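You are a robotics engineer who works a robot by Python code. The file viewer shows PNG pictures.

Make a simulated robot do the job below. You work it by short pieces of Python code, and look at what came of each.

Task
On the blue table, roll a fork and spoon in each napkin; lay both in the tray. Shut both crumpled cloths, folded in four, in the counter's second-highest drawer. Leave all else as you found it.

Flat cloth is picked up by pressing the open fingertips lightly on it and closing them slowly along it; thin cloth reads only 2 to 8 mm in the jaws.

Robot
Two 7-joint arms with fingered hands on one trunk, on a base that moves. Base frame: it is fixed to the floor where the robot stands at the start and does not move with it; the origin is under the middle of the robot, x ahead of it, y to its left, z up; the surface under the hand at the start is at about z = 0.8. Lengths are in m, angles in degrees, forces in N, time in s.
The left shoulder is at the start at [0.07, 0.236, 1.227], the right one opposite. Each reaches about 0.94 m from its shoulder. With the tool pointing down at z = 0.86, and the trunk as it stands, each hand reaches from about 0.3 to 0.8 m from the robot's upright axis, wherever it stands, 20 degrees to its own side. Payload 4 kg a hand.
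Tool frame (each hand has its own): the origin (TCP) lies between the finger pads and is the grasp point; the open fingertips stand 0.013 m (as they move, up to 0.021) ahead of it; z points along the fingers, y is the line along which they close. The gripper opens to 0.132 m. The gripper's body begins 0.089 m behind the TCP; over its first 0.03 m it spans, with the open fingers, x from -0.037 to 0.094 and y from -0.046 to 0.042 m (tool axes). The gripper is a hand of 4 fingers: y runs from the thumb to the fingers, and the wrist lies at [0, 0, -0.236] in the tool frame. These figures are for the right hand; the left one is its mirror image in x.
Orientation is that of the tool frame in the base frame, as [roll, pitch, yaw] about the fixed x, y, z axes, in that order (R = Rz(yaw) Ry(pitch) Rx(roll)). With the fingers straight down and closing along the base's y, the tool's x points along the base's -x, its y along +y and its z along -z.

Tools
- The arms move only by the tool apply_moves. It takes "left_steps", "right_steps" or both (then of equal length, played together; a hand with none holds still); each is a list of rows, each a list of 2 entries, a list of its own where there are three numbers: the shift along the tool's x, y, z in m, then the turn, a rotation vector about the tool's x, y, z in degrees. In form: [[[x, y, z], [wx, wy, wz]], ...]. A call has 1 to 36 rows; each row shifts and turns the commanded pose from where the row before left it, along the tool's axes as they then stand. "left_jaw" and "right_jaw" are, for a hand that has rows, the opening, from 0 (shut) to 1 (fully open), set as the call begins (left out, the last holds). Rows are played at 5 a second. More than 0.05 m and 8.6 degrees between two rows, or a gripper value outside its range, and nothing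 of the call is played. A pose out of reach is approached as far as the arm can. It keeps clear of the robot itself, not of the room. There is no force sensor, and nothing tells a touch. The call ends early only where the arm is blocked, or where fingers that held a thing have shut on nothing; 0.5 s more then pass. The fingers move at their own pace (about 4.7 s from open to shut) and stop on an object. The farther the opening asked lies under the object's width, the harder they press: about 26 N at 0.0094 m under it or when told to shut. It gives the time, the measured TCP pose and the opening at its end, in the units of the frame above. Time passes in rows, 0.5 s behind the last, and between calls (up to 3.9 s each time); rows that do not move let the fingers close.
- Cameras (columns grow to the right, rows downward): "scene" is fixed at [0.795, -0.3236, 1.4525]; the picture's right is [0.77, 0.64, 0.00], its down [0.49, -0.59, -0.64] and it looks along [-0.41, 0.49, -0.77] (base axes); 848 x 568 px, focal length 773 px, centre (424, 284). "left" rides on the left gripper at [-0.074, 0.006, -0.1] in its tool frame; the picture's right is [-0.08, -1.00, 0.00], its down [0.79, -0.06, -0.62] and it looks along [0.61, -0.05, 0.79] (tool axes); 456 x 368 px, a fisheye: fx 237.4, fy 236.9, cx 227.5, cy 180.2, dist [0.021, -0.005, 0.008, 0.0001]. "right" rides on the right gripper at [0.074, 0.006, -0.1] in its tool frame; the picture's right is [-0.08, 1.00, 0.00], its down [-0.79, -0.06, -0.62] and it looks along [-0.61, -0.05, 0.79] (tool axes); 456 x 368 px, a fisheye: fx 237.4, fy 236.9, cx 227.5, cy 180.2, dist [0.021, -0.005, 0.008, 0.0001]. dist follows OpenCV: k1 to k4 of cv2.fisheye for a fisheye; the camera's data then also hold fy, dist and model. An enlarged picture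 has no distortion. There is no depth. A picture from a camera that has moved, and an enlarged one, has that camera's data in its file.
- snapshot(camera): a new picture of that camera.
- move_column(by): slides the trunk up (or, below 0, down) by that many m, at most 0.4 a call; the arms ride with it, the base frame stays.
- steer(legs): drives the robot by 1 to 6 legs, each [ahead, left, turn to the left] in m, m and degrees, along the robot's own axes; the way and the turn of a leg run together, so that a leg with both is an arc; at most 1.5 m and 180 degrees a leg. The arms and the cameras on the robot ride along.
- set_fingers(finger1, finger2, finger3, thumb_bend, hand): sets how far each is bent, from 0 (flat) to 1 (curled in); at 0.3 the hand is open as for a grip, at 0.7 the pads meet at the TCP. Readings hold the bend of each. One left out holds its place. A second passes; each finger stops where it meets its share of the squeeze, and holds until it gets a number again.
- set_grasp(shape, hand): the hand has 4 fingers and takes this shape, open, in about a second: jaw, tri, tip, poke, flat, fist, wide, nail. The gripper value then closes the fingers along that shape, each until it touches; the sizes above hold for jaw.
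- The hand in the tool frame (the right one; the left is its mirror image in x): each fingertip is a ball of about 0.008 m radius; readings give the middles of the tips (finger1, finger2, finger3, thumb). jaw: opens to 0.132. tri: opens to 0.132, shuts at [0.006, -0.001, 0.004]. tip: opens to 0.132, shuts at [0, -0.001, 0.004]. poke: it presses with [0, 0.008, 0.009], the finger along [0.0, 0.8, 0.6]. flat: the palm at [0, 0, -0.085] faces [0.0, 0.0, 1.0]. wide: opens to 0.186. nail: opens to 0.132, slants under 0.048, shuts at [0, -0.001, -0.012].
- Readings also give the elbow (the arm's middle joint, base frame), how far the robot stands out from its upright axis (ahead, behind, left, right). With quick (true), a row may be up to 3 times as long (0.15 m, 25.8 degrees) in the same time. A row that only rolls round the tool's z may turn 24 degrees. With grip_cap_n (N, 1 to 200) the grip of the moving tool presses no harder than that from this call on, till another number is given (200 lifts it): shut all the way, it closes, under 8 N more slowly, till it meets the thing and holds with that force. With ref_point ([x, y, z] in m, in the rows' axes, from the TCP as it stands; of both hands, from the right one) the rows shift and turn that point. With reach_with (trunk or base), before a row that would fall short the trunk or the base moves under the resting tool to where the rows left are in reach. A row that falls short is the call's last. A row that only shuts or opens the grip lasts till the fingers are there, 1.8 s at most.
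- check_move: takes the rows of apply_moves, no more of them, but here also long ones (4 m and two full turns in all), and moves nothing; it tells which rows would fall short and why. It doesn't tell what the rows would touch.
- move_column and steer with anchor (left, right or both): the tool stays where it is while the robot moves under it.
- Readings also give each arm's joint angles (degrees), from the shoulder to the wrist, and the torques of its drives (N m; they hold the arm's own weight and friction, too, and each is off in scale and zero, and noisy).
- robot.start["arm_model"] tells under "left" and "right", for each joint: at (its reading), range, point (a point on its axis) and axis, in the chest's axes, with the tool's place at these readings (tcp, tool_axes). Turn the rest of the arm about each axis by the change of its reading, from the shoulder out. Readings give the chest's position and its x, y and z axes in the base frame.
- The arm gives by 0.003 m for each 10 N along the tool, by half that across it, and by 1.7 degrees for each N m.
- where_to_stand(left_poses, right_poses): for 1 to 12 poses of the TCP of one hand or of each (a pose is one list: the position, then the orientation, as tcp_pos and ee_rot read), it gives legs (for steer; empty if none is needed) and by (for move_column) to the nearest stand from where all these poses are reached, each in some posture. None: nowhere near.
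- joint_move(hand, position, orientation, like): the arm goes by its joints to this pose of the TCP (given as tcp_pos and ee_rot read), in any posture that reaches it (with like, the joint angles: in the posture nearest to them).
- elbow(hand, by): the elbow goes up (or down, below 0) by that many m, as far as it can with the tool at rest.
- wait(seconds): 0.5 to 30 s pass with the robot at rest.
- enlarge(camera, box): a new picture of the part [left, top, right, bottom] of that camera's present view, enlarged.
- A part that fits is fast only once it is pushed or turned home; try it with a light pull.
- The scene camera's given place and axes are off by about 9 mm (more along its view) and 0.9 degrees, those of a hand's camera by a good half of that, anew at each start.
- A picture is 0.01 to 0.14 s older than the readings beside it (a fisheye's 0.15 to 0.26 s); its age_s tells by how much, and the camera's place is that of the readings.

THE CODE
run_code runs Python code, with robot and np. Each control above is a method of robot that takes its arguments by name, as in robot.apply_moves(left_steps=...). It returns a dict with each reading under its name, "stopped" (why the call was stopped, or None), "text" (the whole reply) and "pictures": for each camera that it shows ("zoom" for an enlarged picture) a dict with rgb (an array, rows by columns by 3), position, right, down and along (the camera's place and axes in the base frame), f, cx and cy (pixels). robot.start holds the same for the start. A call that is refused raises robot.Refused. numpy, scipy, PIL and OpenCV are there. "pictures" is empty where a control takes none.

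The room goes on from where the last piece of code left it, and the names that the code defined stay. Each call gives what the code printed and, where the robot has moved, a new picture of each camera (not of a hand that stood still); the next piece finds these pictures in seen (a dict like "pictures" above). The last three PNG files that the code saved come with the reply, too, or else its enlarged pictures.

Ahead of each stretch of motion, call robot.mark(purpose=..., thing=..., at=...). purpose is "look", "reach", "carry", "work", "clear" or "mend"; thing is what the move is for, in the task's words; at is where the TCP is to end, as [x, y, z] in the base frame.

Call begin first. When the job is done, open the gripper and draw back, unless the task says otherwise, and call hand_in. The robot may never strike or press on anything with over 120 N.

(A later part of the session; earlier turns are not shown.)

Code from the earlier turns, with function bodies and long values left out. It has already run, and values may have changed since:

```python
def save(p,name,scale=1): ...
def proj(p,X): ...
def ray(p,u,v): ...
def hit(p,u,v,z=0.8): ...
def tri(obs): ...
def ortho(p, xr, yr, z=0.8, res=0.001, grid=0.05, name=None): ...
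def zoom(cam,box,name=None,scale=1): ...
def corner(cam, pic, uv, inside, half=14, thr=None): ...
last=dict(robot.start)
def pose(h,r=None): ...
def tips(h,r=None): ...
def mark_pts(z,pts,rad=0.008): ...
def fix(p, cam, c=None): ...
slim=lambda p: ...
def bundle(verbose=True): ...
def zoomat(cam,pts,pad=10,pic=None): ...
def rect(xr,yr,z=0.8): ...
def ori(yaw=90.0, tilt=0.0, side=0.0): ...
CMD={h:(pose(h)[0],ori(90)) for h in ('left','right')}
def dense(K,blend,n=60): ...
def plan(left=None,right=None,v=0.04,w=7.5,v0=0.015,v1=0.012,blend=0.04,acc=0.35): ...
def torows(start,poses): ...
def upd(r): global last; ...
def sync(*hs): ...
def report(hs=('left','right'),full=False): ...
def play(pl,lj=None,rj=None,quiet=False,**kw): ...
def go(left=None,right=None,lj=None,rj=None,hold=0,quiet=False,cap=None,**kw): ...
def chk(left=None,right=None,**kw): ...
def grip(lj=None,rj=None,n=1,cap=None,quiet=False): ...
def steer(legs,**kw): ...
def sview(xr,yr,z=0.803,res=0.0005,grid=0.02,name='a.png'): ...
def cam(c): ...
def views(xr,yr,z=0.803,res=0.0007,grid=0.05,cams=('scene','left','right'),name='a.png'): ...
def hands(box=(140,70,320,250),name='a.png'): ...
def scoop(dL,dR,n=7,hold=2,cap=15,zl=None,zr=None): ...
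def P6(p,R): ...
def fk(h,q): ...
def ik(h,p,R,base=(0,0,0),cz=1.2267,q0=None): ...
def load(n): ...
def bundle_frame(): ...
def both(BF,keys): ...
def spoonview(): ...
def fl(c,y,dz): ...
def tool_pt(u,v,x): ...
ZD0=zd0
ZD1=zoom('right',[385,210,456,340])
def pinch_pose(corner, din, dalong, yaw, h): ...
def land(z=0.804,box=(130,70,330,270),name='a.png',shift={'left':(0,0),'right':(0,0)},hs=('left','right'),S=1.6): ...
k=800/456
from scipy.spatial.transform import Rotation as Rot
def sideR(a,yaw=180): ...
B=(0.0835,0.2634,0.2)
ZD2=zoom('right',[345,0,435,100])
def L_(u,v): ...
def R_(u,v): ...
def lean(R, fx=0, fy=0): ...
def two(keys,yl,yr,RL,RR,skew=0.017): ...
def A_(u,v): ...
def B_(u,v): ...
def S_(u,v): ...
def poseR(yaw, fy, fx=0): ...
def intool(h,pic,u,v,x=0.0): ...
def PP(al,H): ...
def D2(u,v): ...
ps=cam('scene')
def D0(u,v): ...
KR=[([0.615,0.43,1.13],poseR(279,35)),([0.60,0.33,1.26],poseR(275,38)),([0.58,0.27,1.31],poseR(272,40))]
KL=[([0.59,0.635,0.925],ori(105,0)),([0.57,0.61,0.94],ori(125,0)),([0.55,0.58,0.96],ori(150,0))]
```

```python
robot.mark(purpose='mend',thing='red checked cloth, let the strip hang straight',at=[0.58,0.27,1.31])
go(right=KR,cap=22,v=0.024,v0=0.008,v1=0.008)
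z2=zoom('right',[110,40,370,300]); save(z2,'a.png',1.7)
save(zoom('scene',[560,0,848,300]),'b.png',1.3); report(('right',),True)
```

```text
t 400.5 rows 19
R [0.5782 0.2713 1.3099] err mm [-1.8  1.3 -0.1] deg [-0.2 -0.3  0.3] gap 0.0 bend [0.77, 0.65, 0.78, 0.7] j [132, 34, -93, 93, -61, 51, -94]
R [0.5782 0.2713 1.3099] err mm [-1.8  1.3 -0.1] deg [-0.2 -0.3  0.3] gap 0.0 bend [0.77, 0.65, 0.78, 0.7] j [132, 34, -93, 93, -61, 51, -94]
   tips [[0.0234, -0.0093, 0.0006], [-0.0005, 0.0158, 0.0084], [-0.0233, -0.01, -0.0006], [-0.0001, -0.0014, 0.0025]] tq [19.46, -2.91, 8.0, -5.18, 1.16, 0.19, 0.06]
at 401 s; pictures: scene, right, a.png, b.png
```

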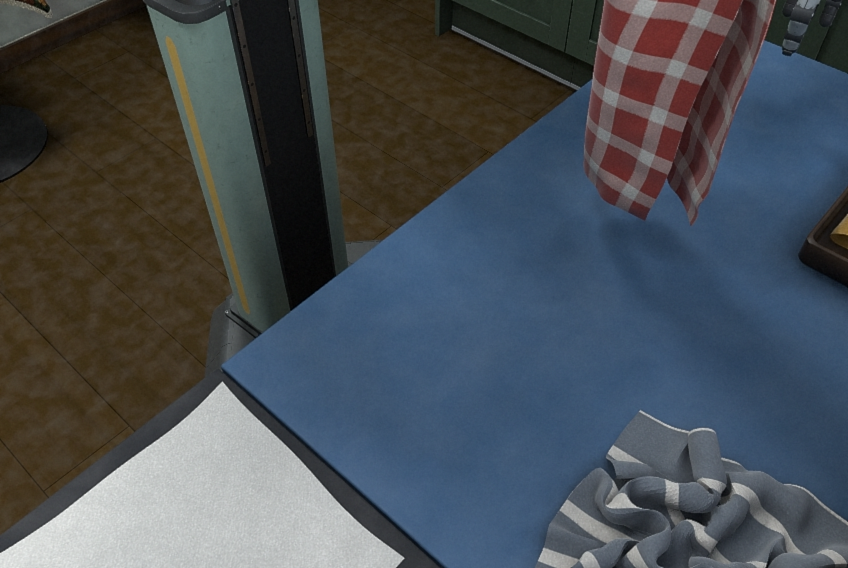

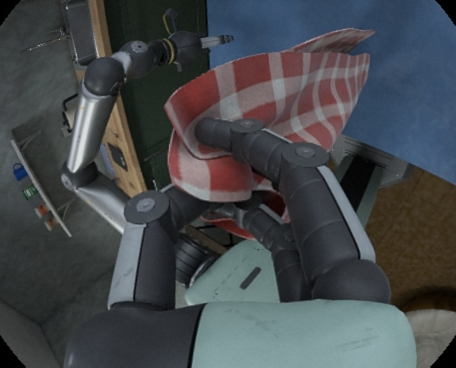

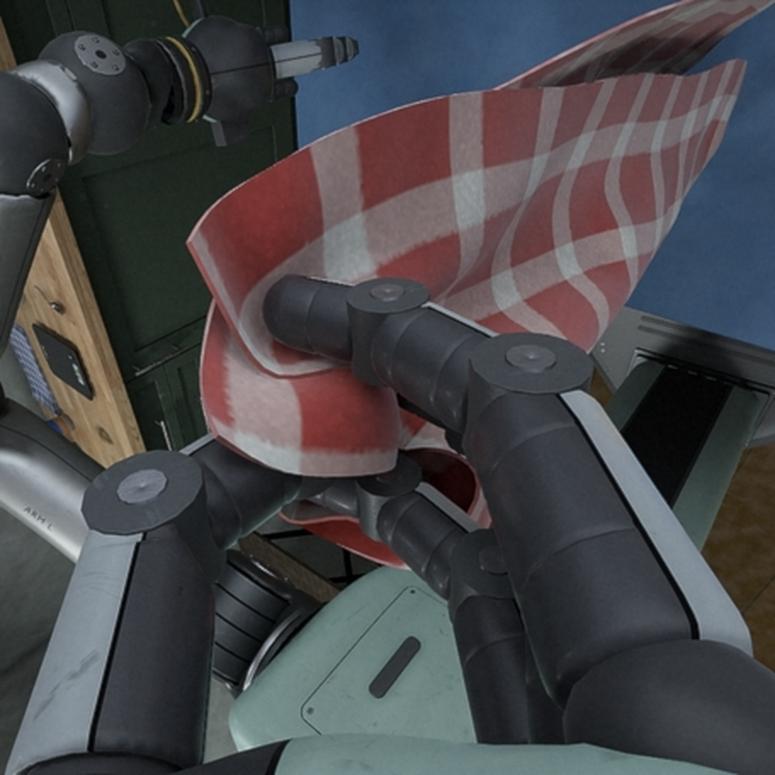

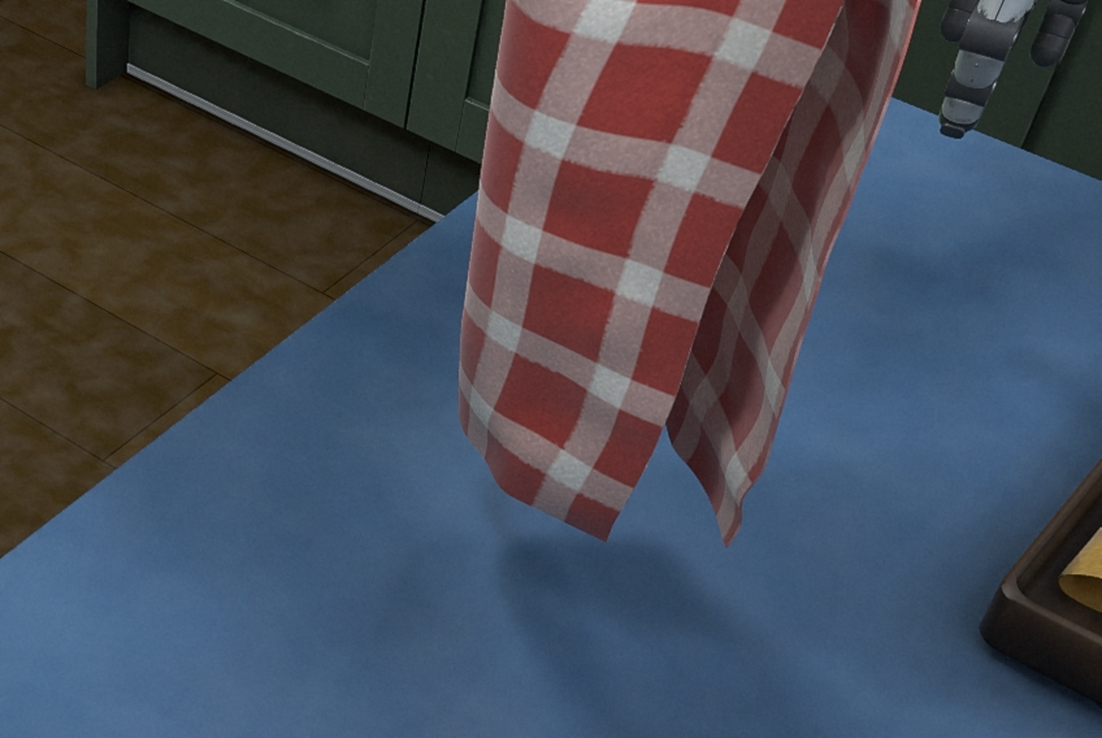

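```python
def basepose(): 
    b=last['robot x, y, heading']; return np.array(b[:2]),b[2]
def RF(p,R=None,base=None):
    # robot-frame pose -> base frame
    xy,h=basepose() if base is None else (np.array(base[:2]),base[2]); Z=Rot.from_euler('z',h,degrees=True)
    q=Z.apply(p)+np.array([xy[0],xy[1],0]); return q if R is None else (q,Z*R)
for ah,tl,z in [(0.68,60,0.668),(0.68,50,0.668),(0.5,50,0.668),(0.30,35,0.668),(0.26,25,0.668)]:
    print(ah,tl,ik('left',[ah,0.0,z],ori(180,tl),base=(0,0,0)))
for p,fy in [([0.45,-0.15,1.12],40),([0.45,0.12,0.84],30),([0.45,-0.12,0.64],35),([0.62,-0.15,1.12],40),([0.62,0.12,0.84],30),([0.62,-0.12,0.64],35)]:
    print(p,ik('right',p,poseR(270,fy),base=(0,0,0)))
KL=[RF([0.50,0.28,0.95],ori(140,15)),RF([0.50,0.16,0.94],ori(180,40))]
KR=[RF([0.49,-0.08,1.31],poseR(271,40)),RF([0.48,-0.17,1.31],poseR(270,40))]
chk(left=KL,right=KR)
```

```text
0.68 60 (0.0, array([  57,    5, -121,   60,    8,  -56,  -66]))
0.68 50 (0.0, array([  58,    8, -109,   62,   -9,  -52,  -64]))
0.5 50 (0.0, array([  59,   13, -124,   93,   -1,  -77,  -56]))
0.3 35 (0.0, array([  44,   18, -118,  112,   -7,  -92,  -56]))
0.26 25 (0.0, array([  31,   24, -104,  116,   -6,  -92,  -71]))
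[0.45, -0.15, 1.12] (0.0, array([ 121,   66, -103,  121,  -57,   38, -107]))
[0.45, 0.12, 0.84] (0.0, array([  90,   15, -112,  102,  -38,   -2,  -95]))
[0.45, -0.12, 0.64] (0.0, array([  69,   41, -124,   89,  -17,   10, -135]))
[0.62, -0.15, 1.12] (0.0, array([ 119,   41, -114,   80,  -54,   51, -123]))
[0.62, 0.12, 0.84] (0.0, array([  90,    3, -116,   62,  -38,   25, -109]))
[0.62, -0.12, 0.64] (0.0, array([  68,   19, -123,   42,  -22,   39, -134]))
13 rows: every row is in reach
left fingertips at the last pose, as now bent (base frame): [[0.555, 0.45, 0.909], [0.555, 0.427, 0.909], [0.555, 0.404, 0.909], [0.618, 0.428, 0.965]]
right fingertips at the last pose, as now bent (base frame): [[0.586, 0.104, 1.316], [0.564, 0.091, 1.294], [0.54, 0.105, 1.316], [0.563, 0.099, 1.309]]
at 404 s; pictures: scene
```

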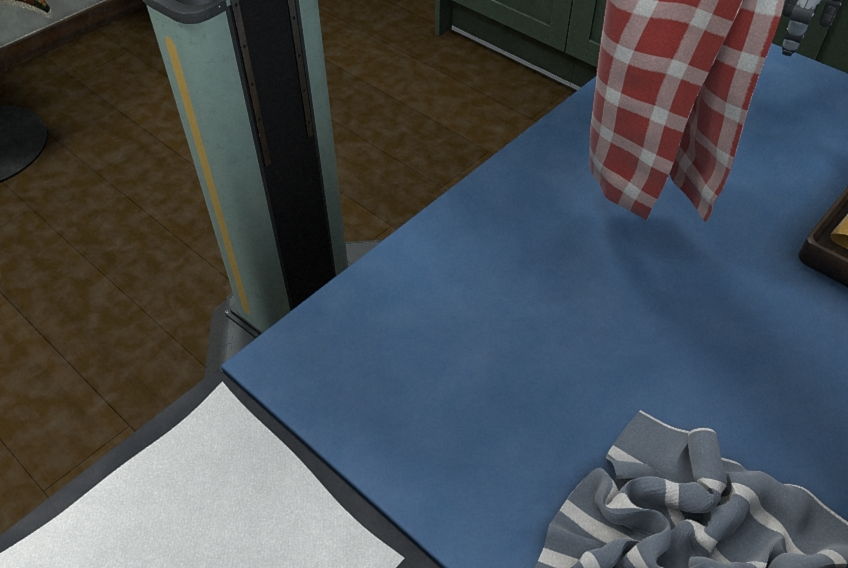

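```python
robot.mark(purpose='carry',thing='red checked cloth, to the drawer',at=[-0.27,1.22,1.31])
go(left=KL,right=KR,lj=0.42,v=0.022,v0=0.008,v1=0.008,quiet=True)
steer([[-0.25,0.20,35]])
print(basepose())
```

```text
t 410.6 base [-0.209, 0.3814, 34.6] stopped None
L [0.1134 0.7943 0.94  ] err mm [0. 0. 0.] deg [0. 0. 0.] gap 0.0554 bend [0.53, 0.53, 0.53, 0.53] j [110, 34, -121, 138, -72, -42, 12]
R [0.2833 0.5106 1.3095] err mm [0. 0. 0.] deg [0. 0. 0.] gap 0.0 bend [0.77, 0.65, 0.78, 0.7] j [145, 51, -109, 95, -71, 62, -115]
(array([-0.209 ,  0.3814]), 34.6)
at 411 s; pictures: scene, right, left
```

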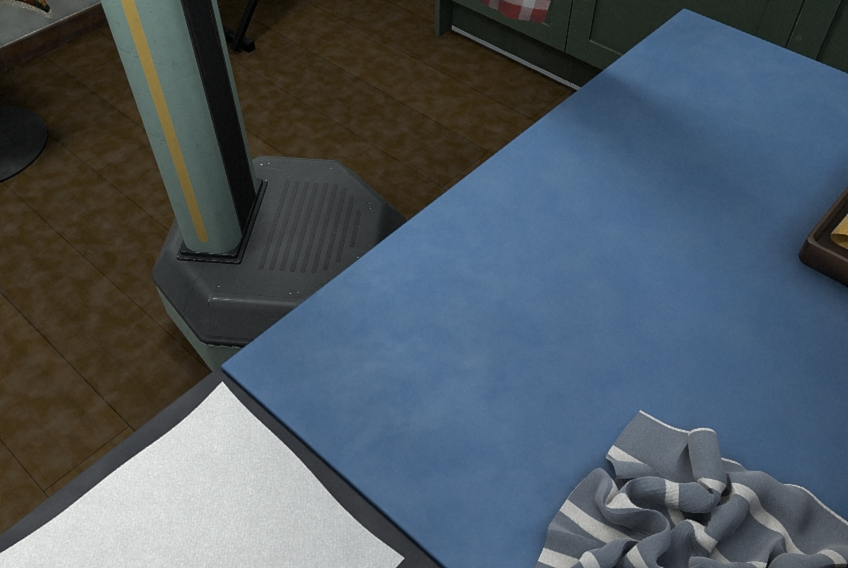

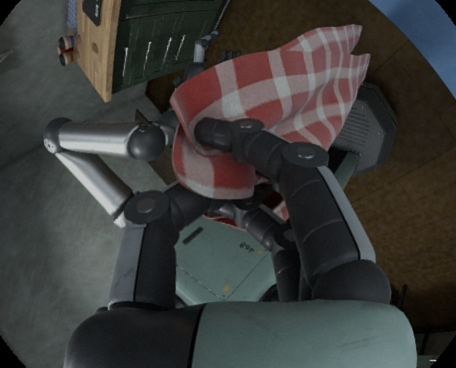

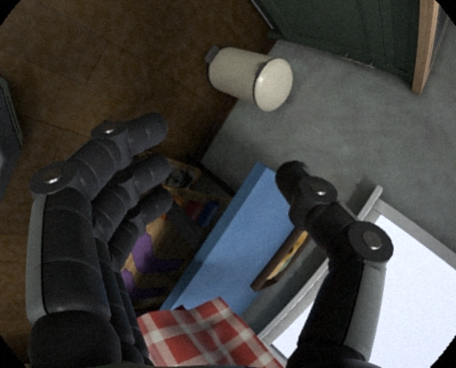

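```python
def leg_to(x,y,h,frm=None):
    xy,h0=basepose() if frm is None else (np.array(frm[:2]),frm[2])
    th=np.radians(h-h0); d=Rot.from_euler('z',-h0,degrees=True).apply([x-xy[0],y-xy[1],0])[:2]
    if abs(th)<1e-4: M=np.eye(2)
    else: M=np.array([[np.sin(th)/th,-(1-np.cos(th))/th],[(1-np.cos(th))/th,np.sin(th)/th]])
    a=np.linalg.solve(M,d); return [float(a[0]),float(a[1]),float(h-h0)]
lg=leg_to(-0.46,0.753,87.5); print(lg)
steer([lg]); print(basepose(), last['stands out'])
z1=zoom('left',[150,20,456,330]); save(z1,'a.png',1.9)
```

```text
[0.21108823687680964, 0.41405802982036427, 52.9]
t 417.2 base [-0.4623, 0.7492, 88.2] stopped None
L [-0.601   1.2551  0.9408] err mm [0. 0. 0.] deg [0. 0. 0.] gap 0.0554 bend [0.53, 0.53, 0.53, 0.53] j [110, 34, -121, 138, -72, -42, 12]
R [-0.2711  1.2231  1.3096] err mm [0. 0. 0.] deg [0. 0. 0.] gap 0.0 bend [0.77, 0.65, 0.78, 0.7] j [145, 51, -109, 96, -71, 62, -115]
(array([-0.4623,  0.7492]), 88.2) [0.58, 0.29, 0.48, 0.57]
at 418 s; pictures: scene, right, left, a.png
```

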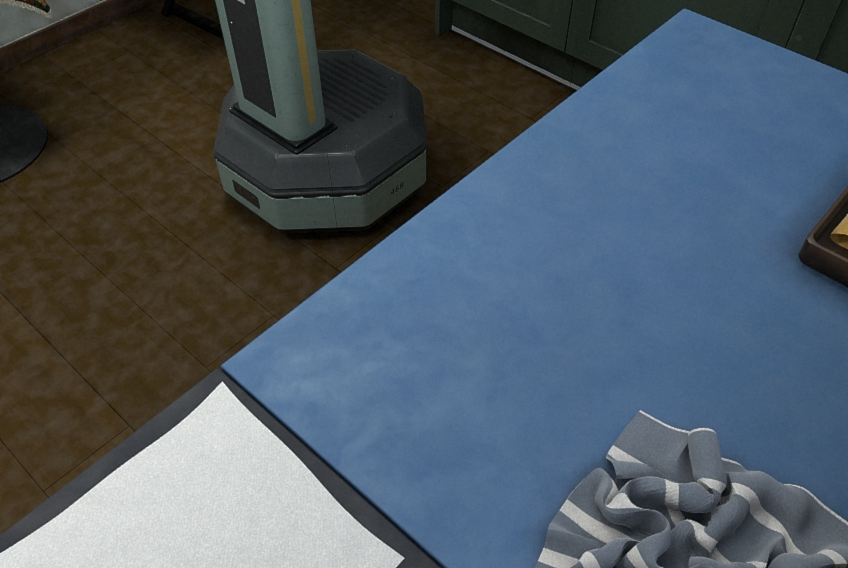

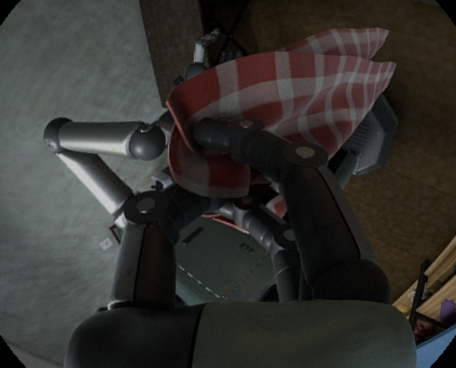

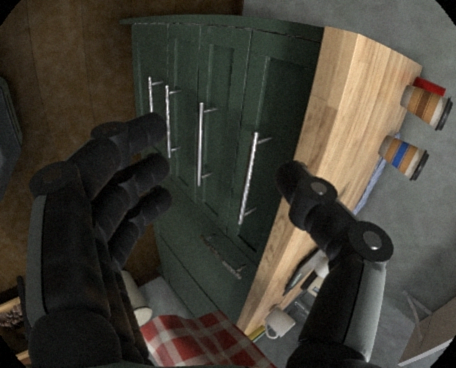

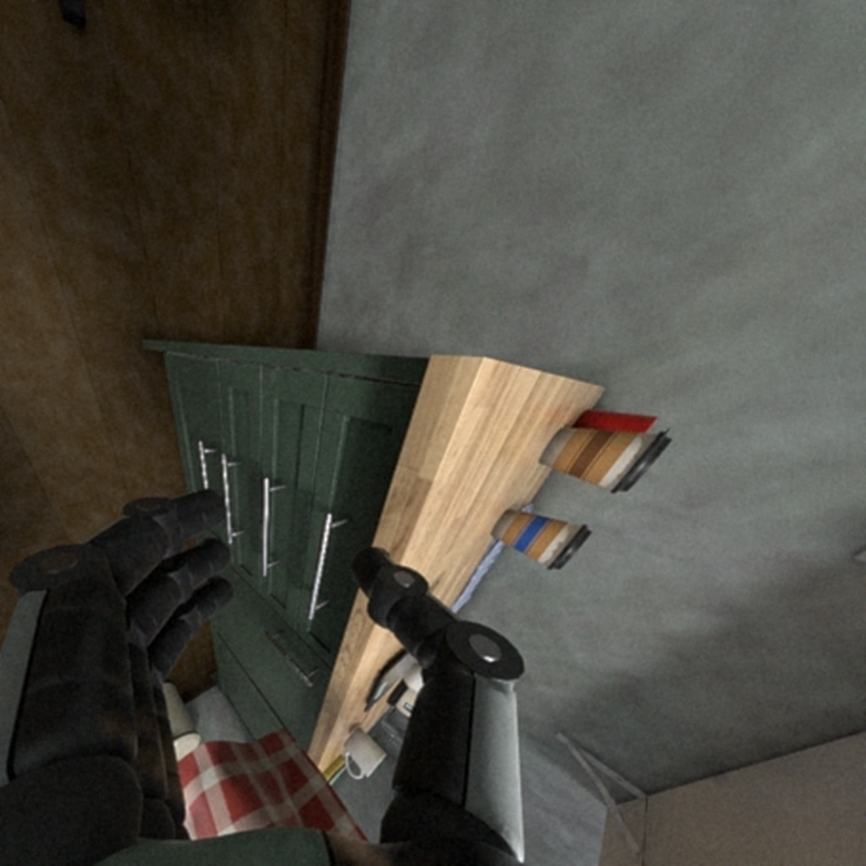

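```python
ZH1=zoom('left',[165,90,285,240]); save(ZH1,'a.png',1.8)
z=zoom('left',[130,215,300,368]); save(z,'b.png',1.8)
import os,glob
print(sorted(glob.glob('*left*'))[-3:] if glob.glob('*left*') else os.listdir('.')[:20])
```

```text
['now.json', '.link', '.new', 'a.png', '.mark', 'c.png', '.shown', 'printed.txt', 'pics', 'b.png']
at 421 s; pictures: a.png, b.png
```

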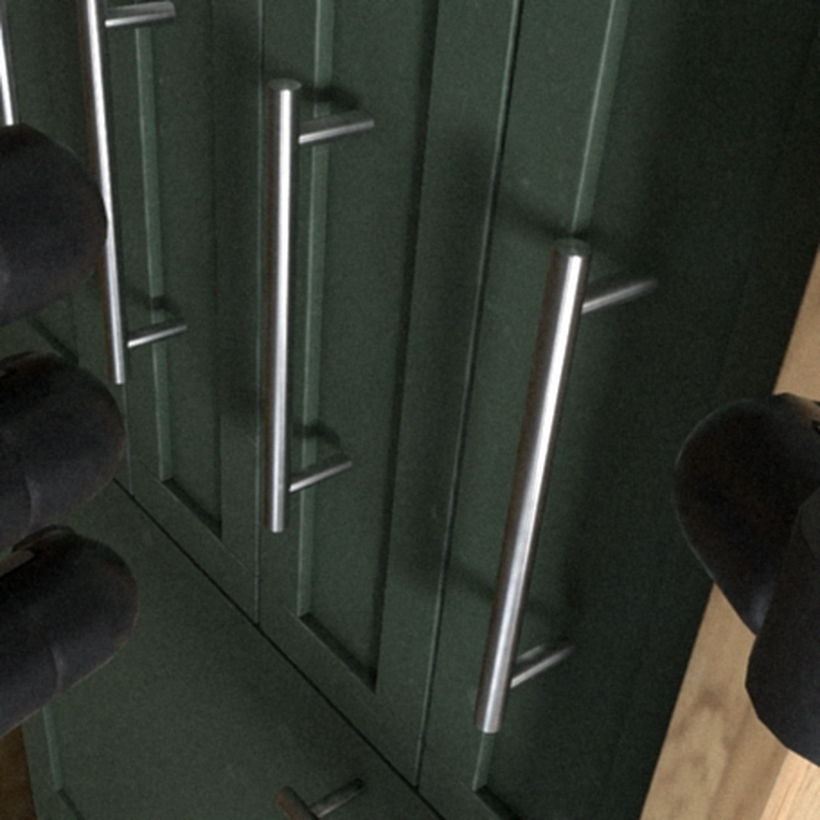

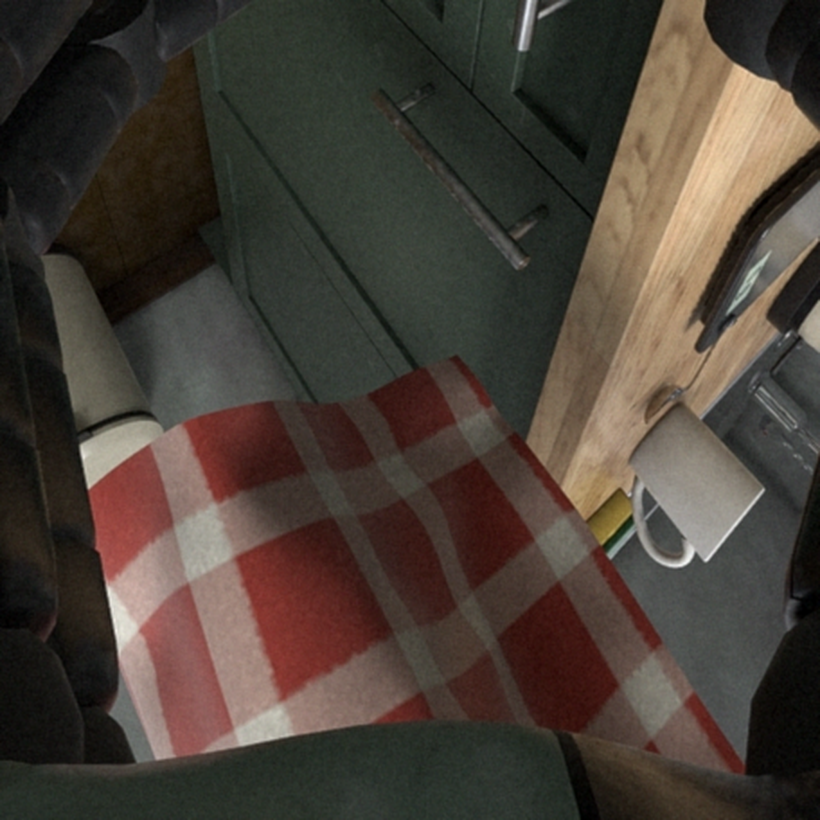

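```python
def H_(u,v): return (ZH1,u/1.8,v/1.8)
print(tri([H_(284,86),D2(1115,600)]),tri([H_(274,528),D2(1018,610)]))
print(hit(ZH1,284/1.8,86/1.8,0.668),hit(ZH1,274/1.8,528/1.8,0.668))
HD=87.5
def oriH(yaw,tilt=0): return Rot.from_euler('z',HD,degrees=True)*ori(yaw,tilt)
RH=oriH(180,55); zt=RH.apply([0,0,1])
Hc=np.array([-0.41,1.42,0.668])
KL=[([-0.50,1.27,0.80],oriH(180,50)),(Hc-0.10*zt,RH)]
chk(left=KL)
robot.mark(purpose='reach',thing="handle of the counter's second-highest drawer",at=list(Hc))
go(left=KL,v=0.035,v1=0.01)
ZH2=zoom('left',[120,0,350,260]); save(ZH2,'a.png',1.8)
```

```text
(array([-0.5121,  1.4359,  0.6638]), [0.00553802703909978, 0.005534975510369771]) (array([-0.3095,  1.4262,  0.6632]), [0.005866584275413764, 0.005863435978790734])
[-0.5188  1.4278  0.668 ] [-0.3219  1.4177  0.668 ]
11 rows: every row is in reach
left fingertips at the last pose, as now bent (base frame): [[-0.439, 1.323, 0.693], [-0.416, 1.322, 0.693], [-0.393, 1.321, 0.693], [-0.414, 1.362, 0.753]]
t 423.7 rows 12
L [-0.4154  1.3393  0.7244] err mm [-1.8  1.1 -1. ] deg [-0.3 -0.1  0.2] gap 0.0554 bend [0.53, 0.53, 0.53, 0.53] j [77, -4, -132, 84, -45, -64, -3]
at 424 s; pictures: scene, left, a.png
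```

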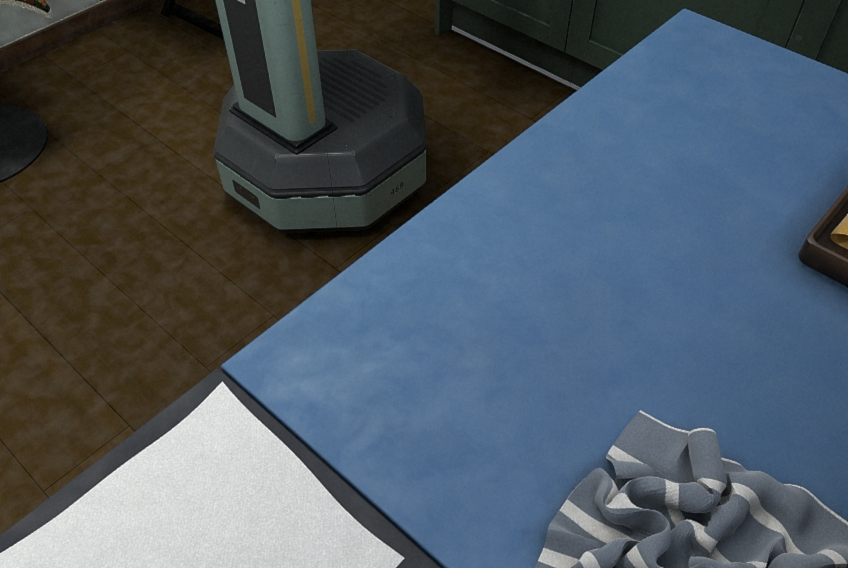

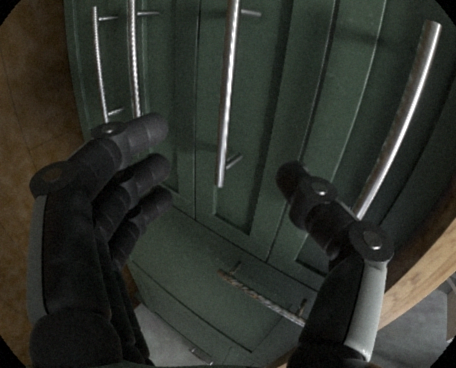

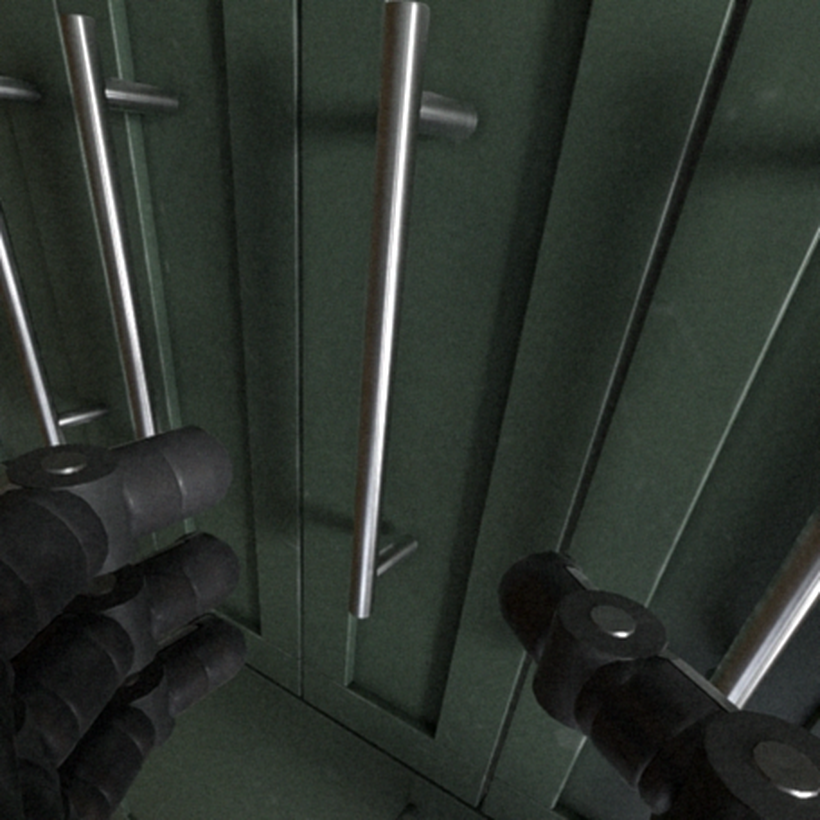

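```python
def G_(u,v): return (ZH2,u/1.8,v/1.8)
for n,a,b in [('bar -x',H_(284,86),G_(407,6)),('bar +x',H_(274,528),G_(360,614)),('post -x base',H_(371,122),G_(473,121)),('post +x base',H_(350,463),G_(416,543)),('post -x bar',H_(285,136),G_(401,108)),('post +x bar',H_(276,486),G_(364,573)),('front low +x',H_(258,625),G_(302,695)),('front up +x',H_(416,785),G_(482,808)),('panel corner',H_(375,692),G_(433,738))]:
    p,e=tri([a,b]); print(n,p,np.round(e[0],4))
```

```text
bar -x [-0.515   1.4333  0.6598] 0.0001
bar +x [-0.3149  1.4222  0.661 ] 0.0002
post -x base [-0.4938  1.4714  0.6621] 0.0003
post +x base [-0.3352  1.4626  0.664 ] 0.0002
post -x bar [-0.4954  1.4345  0.6585] 0.0004
post +x bar [-0.3382  1.4239  0.661 ] 0.0002
front low +x [-0.1718  1.4575  0.5877] 0.0003
front up +x [-0.179   1.4534  0.7346] 0.0001
panel corner [-0.2072  1.4591  0.6928] 0.0001
at 424 s; pictures: none, as the robot has not moved
```

```python
HD=86.8
RH=oriH(180,60); zt=RH.apply([0,0,1]); nrm=np.array([np.cos(np.radians(HD)),np.sin(np.radians(HD)),0])
Hc=np.array([-0.417,1.428,0.6635])
KL=[(Hc-0.04*zt,RH),(Hc+0.007*zt,RH)]
chk(left=KL)
go(left=KL,lj=0.25,v=0.015,v0=0.01,v1=0.005)
ZH3=zoom('left',[130,50,330,250]); save(ZH3,'a.png',1.6)
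print([intool('left',ZH3,228,228)])
```

```text
6 rows: every row is in reach
left fingertips at the last pose, as now bent (base frame): [[-0.442, 1.422, 0.626], [-0.419, 1.421, 0.626], [-0.396, 1.42, 0.626], [-0.417, 1.456, 0.69]]
t 426.3 rows 10
L [-0.4184  1.4348  0.659 ] err mm [-1.7  0.7 -1. ] deg [-0.3 -0.1  0.2] gap 0.0315 bend [0.6, 0.6, 0.6, 0.6] j [63, -4, -134, 54, -8, -53, -40]
[array([ 0.    , -0.0022,  0.0358])]
at 426 s; pictures: scene, left, a.png
```

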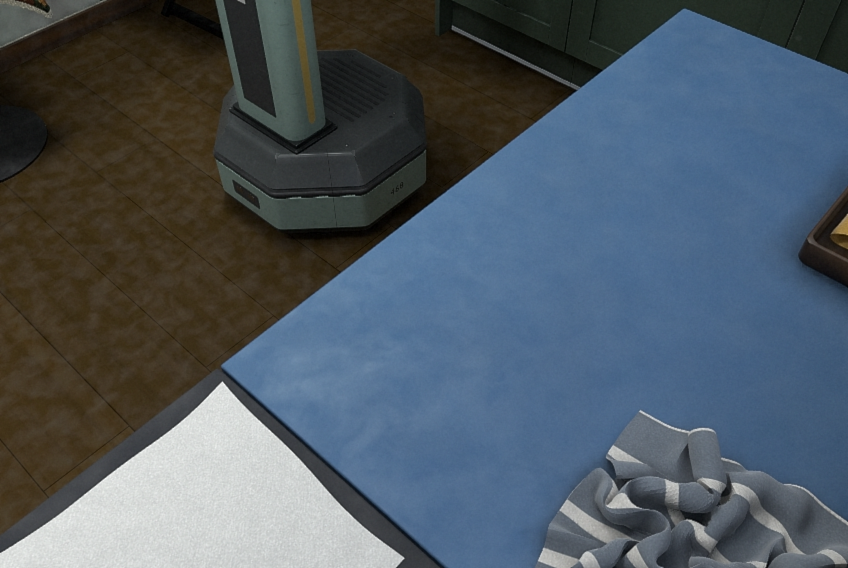

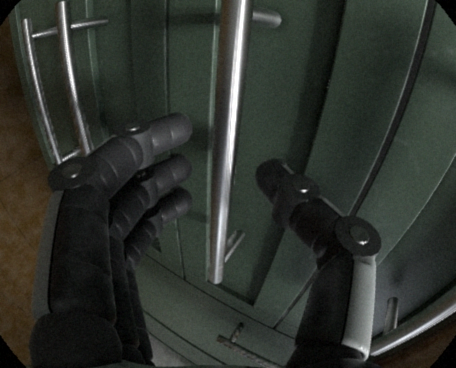

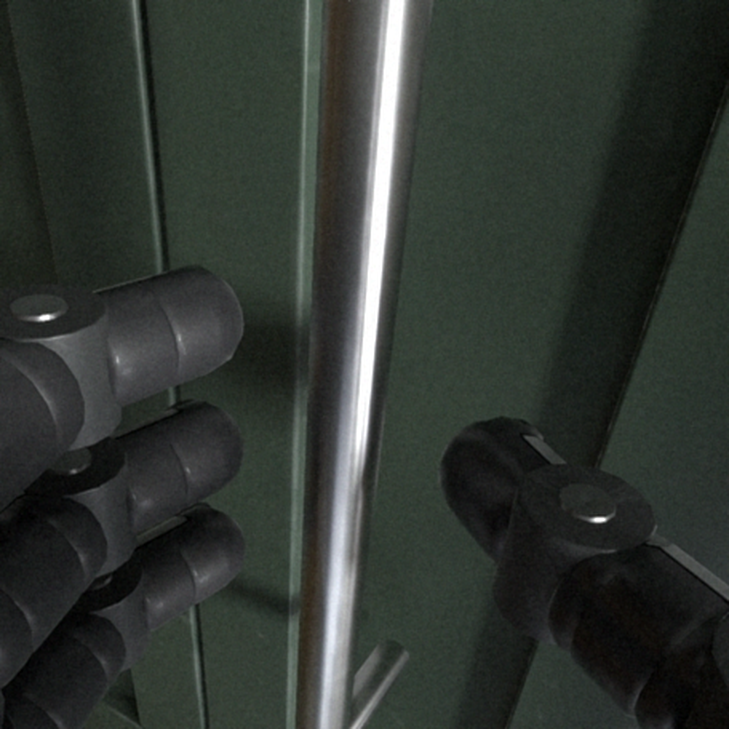

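```python
pl=cam('left'); e,res=tri([(pl,215.5,282),G_(360,614)]); p,R=pose('left'); print(e,res,R.inv().apply(e-p).round(4))
grip(lj=0,n=2,cap=40)
report(('left',),True)
hp=Hc+0.007*zt
def pullpose(d,tilt):
    R=oriH(180,tilt); return (Hc-d*nrm+0.007*R.apply([0,0,1]),R)
robot.mark(purpose='work',thing="counter's second-highest drawer, pull open",at=list(pullpose(0.38,40)[0]))
go(left=[pullpose(0.03,60),pullpose(0.12,58)],v=0.014,v0=0.004,v1=0.008)
report(('left',),True)
```

```text
[-0.3112  1.4272  0.6598] [0.0020529751369263455, 0.002053388160335225] [ 0.1074  0.0005 -0.0021]
t 428.1 rows 2
L [-0.4184  1.4373  0.6578] err mm [-1.7  3.2 -2.2] deg [-0.3 -0.1  0.2] gap 0.0062 bend [0.69, 0.69, 0.69, 0.68] j [63, -4, -134, 54, -8, -53, -40]
L [-0.4184  1.4373  0.6578] err mm [-1.7  3.2 -2.2] deg [-0.3 -0.1  0.2] gap 0.0062 bend [0.69, 0.69, 0.69, 0.68] j [63, -4, -134, 54, -8, -53, -40]
   tips [[-0.0232, 0.01, 0.0042], [0.0001, 0.0103, 0.0052], [0.0231, 0.0093, 0.0053], [-0.0001, -0.0109, 0.002]] tq [20.88, -5.36, 6.17, -1.17, 1.16, -1.31, 0.04]
t 430.7 rows 11
L [-0.4232  1.3165  0.6575] err mm [ 0.2  2.4 -2.3] deg [-0.2 -0.1 -0.1] gap 0.0057 bend [0.69, 0.69, 0.69, 0.68] j [63, 2, -134, 78, -4, -72, -43]
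L [-0.4232  1.3165  0.6575] err mm [ 0.2  2.4 -2.3] deg [-0.2 -0.1 -0.1] gap 0.0057 bend [0.69, 0.69, 0.69, 0.68] j [63, 2, -134, 78, -4, -72, -43]
   tips [[-0.0232, 0.01, 0.0042], [0.0001, 0.0103, 0.0052], [0.0231, 0.0093, 0.0053], [-0.0005, -0.0098, 0.0019]] tq [18.98, -2.33, 6.75, 0.67, 0.79, -2.17, -0.08]
at 431 s; pictures: scene, left
```

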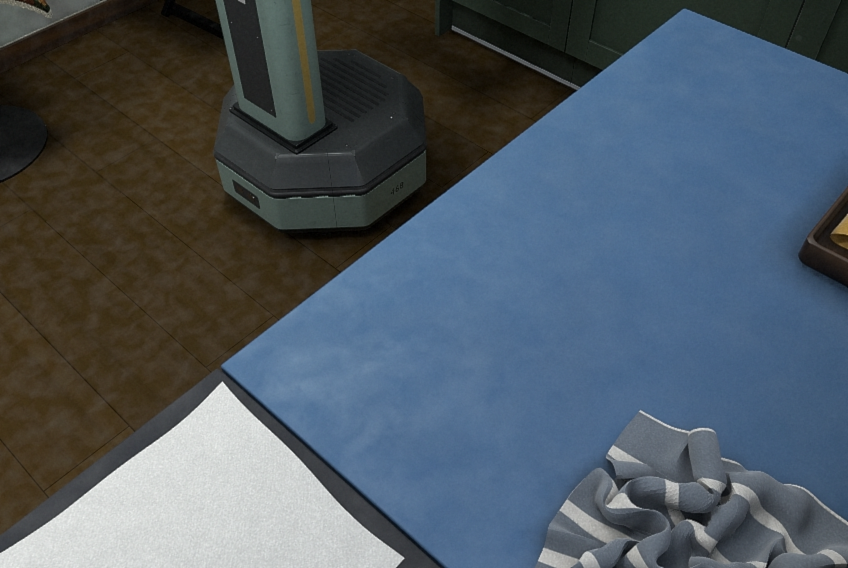

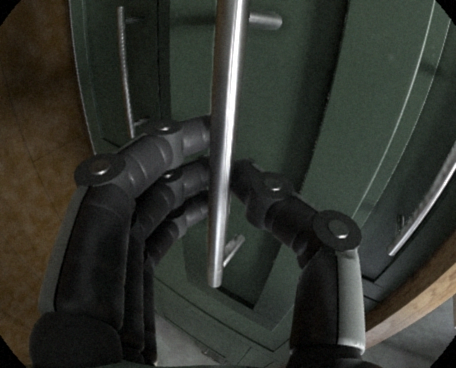

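```python
KL=[pullpose(0.22,50),pullpose(0.30,40)]
chk(left=KL+[pullpose(0.40,28)])
go(left=KL,v=0.02,v0=0.008,v1=0.008)
report(('left',),True)
```

```text
10 rows: every row is in reach
left fingertips at the last pose, as now bent (base frame): [[-0.464, 1.027, 0.648], [-0.441, 1.026, 0.648], [-0.418, 1.026, 0.648], [-0.44, 1.042, 0.66]]
t 433.9 rows 11
L [-0.431   1.1354  0.6561] err mm [ 2.5  2.4 -2. ] deg [-0.  -0.5 -0.1] gap 0.0044 bend [0.69, 0.69, 0.69, 0.69] j [50, 15, -118, 103, -15, -84, -49]
L [-0.431   1.1354  0.6561] err mm [ 2.5  2.4 -2. ] deg [-0.  -0.5 -0.1] gap 0.0044 bend [0.69, 0.69, 0.69, 0.69] j [50, 15, -118, 103, -15, -84, -49]
   tips [[-0.023, 0.0096, 0.0047], [0.0001, 0.0103, 0.0052], [0.0231, 0.0093, 0.0053], [-0.0004, -0.0082, 0.0012]] tq [13.83, 1.48, 5.37, 4.45, 0.0, -2.99, -0.03]
at 434 s; pictures: scene, left
```

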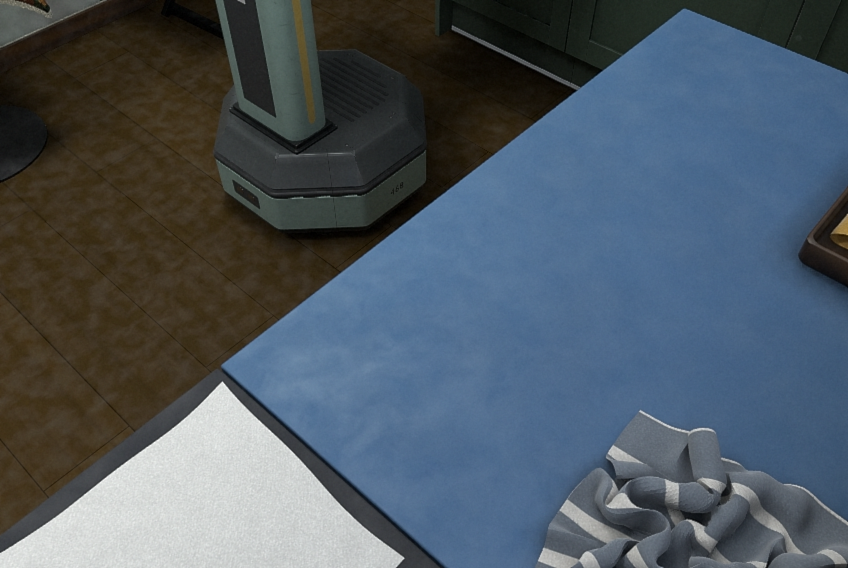

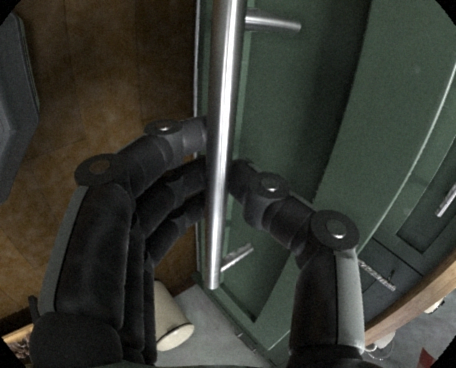

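```python
pr=cam('right'); save(pr,'a.png',2); z=zoom('right',[150,0,400,120]); save(z,'b.png',1.8)
```

```text
at 434 s; pictures: a.png, b.png
```

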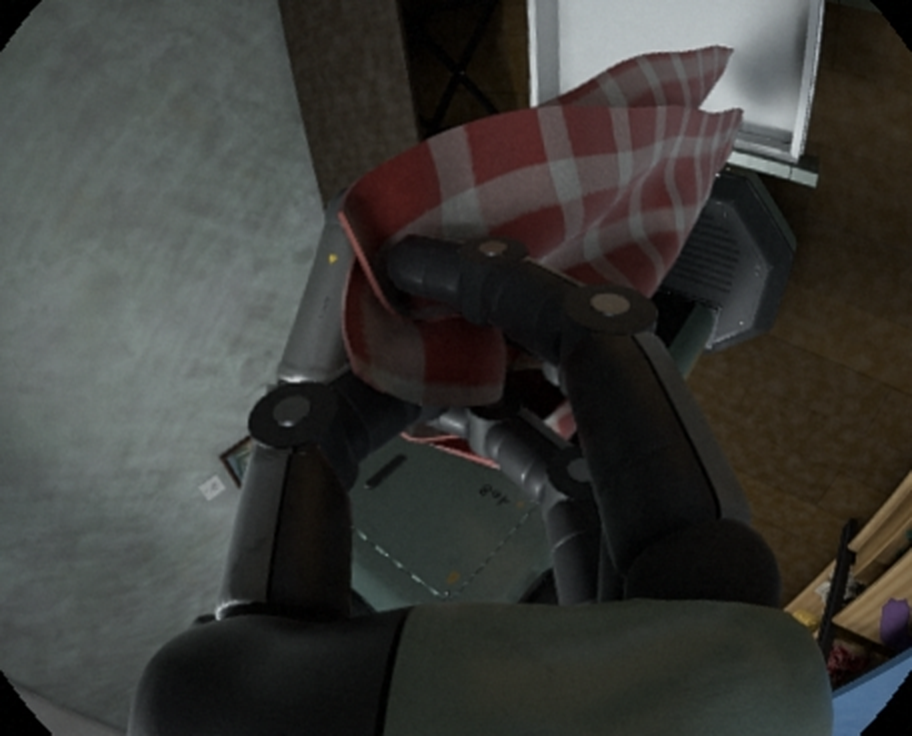

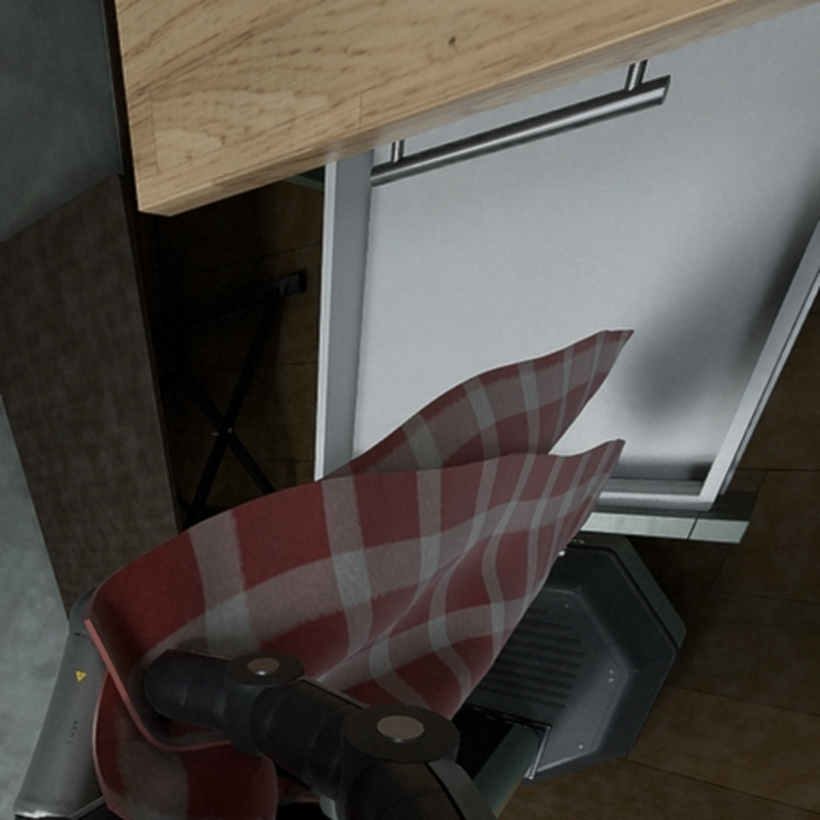

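```python
HD=87.3; nrm=np.array([np.cos(np.radians(HD)),np.sin(np.radians(HD)),0]); Hc=np.array([-0.417,1.429,0.6625])
KL=[pullpose(0.37,35)]
chk(left=KL+[pullpose(0.44,33)])
go(left=KL,v=0.009,v0=0.006,v1=0.005)
report(('left',),True)
```

```text
6 rows: every row is in reach
left fingertips at the last pose, as now bent (base frame): [[-0.462, 0.99, 0.647], [-0.44, 0.988, 0.647], [-0.416, 0.988, 0.647], [-0.439, 1.002, 0.659]]
t 436.2 rows 9
L [-0.4336  1.0667  0.6541] err mm [ 0.6  3.3 -2.7] deg [ 0.3 -0.1  0. ] gap 0.0047 bend [0.7, 0.7, 0.7, 0.69] j [43, 16, -115, 107, -17, -89, -49]
L [-0.4336  1.0667  0.6541] err mm [ 0.6  3.3 -2.7] deg [ 0.3 -0.1  0. ] gap 0.0047 bend [0.7, 0.7, 0.7, 0.69] j [43, 16, -115, 107, -17, -89, -49]
   tips [[-0.0232, 0.0082, 0.0045], [0.0004, 0.0093, 0.0044], [0.023, 0.0084, 0.0044], [-0.0004, -0.0082, 0.0012]] tq [9.86, -1.95, 5.78, 7.08, 0.02, -2.19, -0.04]
at 436 s; pictures: scene, left
```

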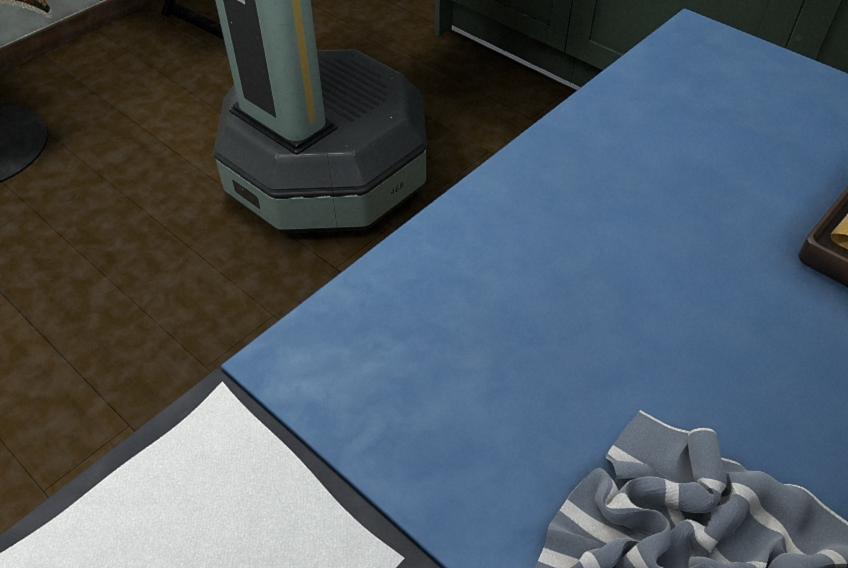

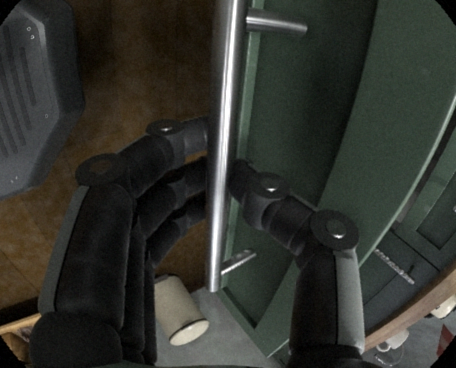

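```python
go(left=[pullpose(0.41,34)],cap=20,v=0.005,v0=0.004,v1=0.004)
report(('left',),True)
z=zoom('right',[150,0,400,120]); save(z,'b.png',1.8); ZW=z
```

```text
t 438.4 rows 9
L [-0.4355  1.0266  0.6534] err mm [ 0.6  3.2 -3.3] deg [-0.  -0.2  0.1] gap 0.0036 bend [0.7, 0.7, 0.7, 0.69] j [41, 15, -118, 109, -17, -92, -47]
L [-0.4355  1.0266  0.6534] err mm [ 0.6  3.2 -3.3] deg [-0.  -0.2  0.1] gap 0.0036 bend [0.7, 0.7, 0.7, 0.69] j [41, 15, -118, 109, -17, -92, -47]
   tips [[-0.0232, 0.0082, 0.0045], [-0.0004, 0.0076, 0.0055], [0.023, 0.0084, 0.0044], [-0.0002, -0.009, 0.0012]] tq [9.27, -1.46, 4.7, 8.06, 0.11, -2.57, -0.07]
at 438 s; pictures: scene, left, b.png
```

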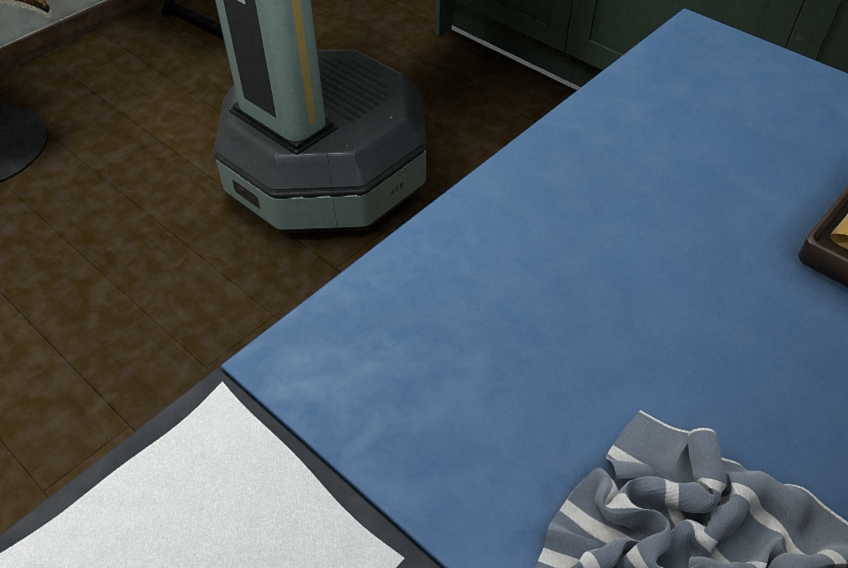

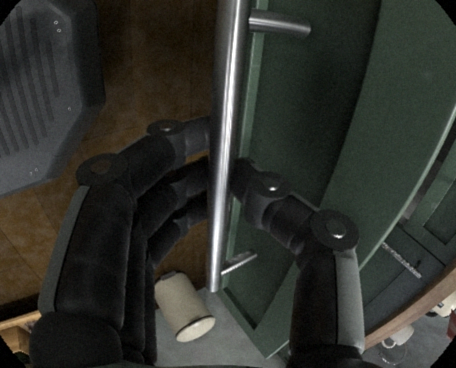

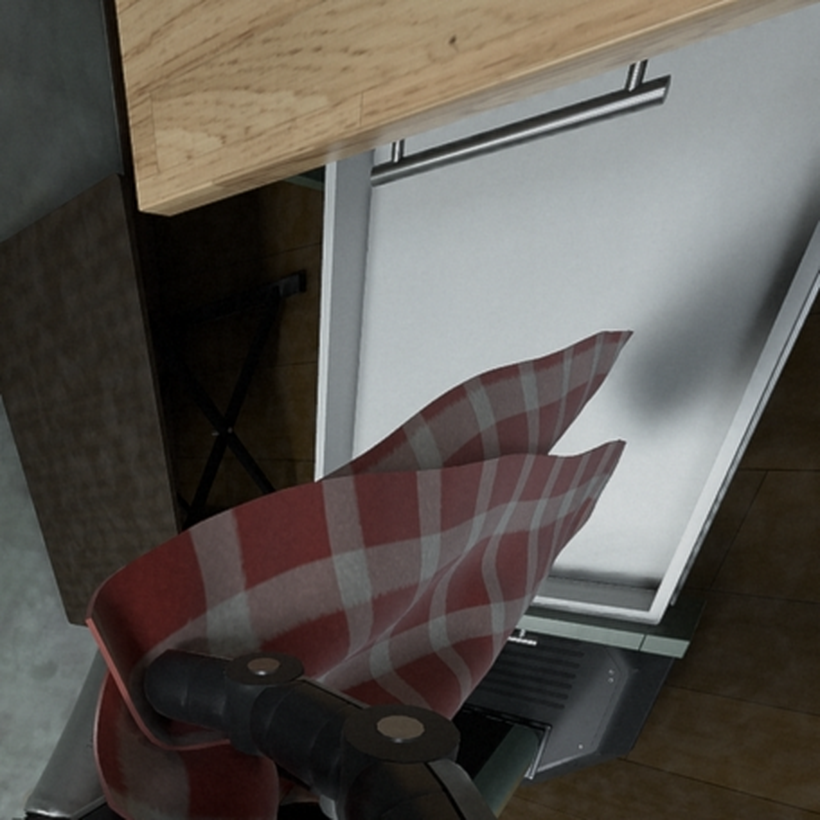

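```python
p0,R0=CMD['left']; z0=R0.apply([0,0,1])
KL=[(p0-0.035*z0,R0),([-0.52,1.0,0.80],oriH(180,20)),([-0.70,1.10,0.87],oriH(180,5)),([-0.745,1.22,0.87],oriH(180,0))]
chk(left=KL)
robot.mark(purpose='clear',thing="handle of the counter's second-highest drawer",at=[-0.745,1.22,0.87])
grip(lj=0.22,n=1,quiet=True)
go(left=KL[:1],v=0.012,v0=0.008,v1=0.012,quiet=True)
go(left=KL[1:],lj=0.9,v=0.035,v0=0.015)
save(cam('left'),'a.png',2)
```

```text
16 rows: left hand would fall short: row 6, 7, 8, 9, 10, 11 (row 6: joint 4 at its end (1 is at the shoulder); short by 0.007 m and 1.0 degrees; another posture of the arm reaches the last pose; with reach_with the robot looks for a place from which the rows are in reach)
left fingertips at the last pose, as now bent (base frame): [[-0.77, 1.214, 0.864], [-0.747, 1.212, 0.864], [-0.724, 1.211, 0.864], [-0.747, 1.229, 0.867]]
t 442.8 rows 16
L [-0.5313  1.0087  0.8   ] err mm [ 213.7 -211.3  -70. ] deg [19.5 -0.8 -0.1] gap 0.1087 bend [0.35, 0.35, 0.35, 0.37] j [17, 40, -83, 144, 7, -104, -103]
at 443 s; pictures: scene, left, a.png
```

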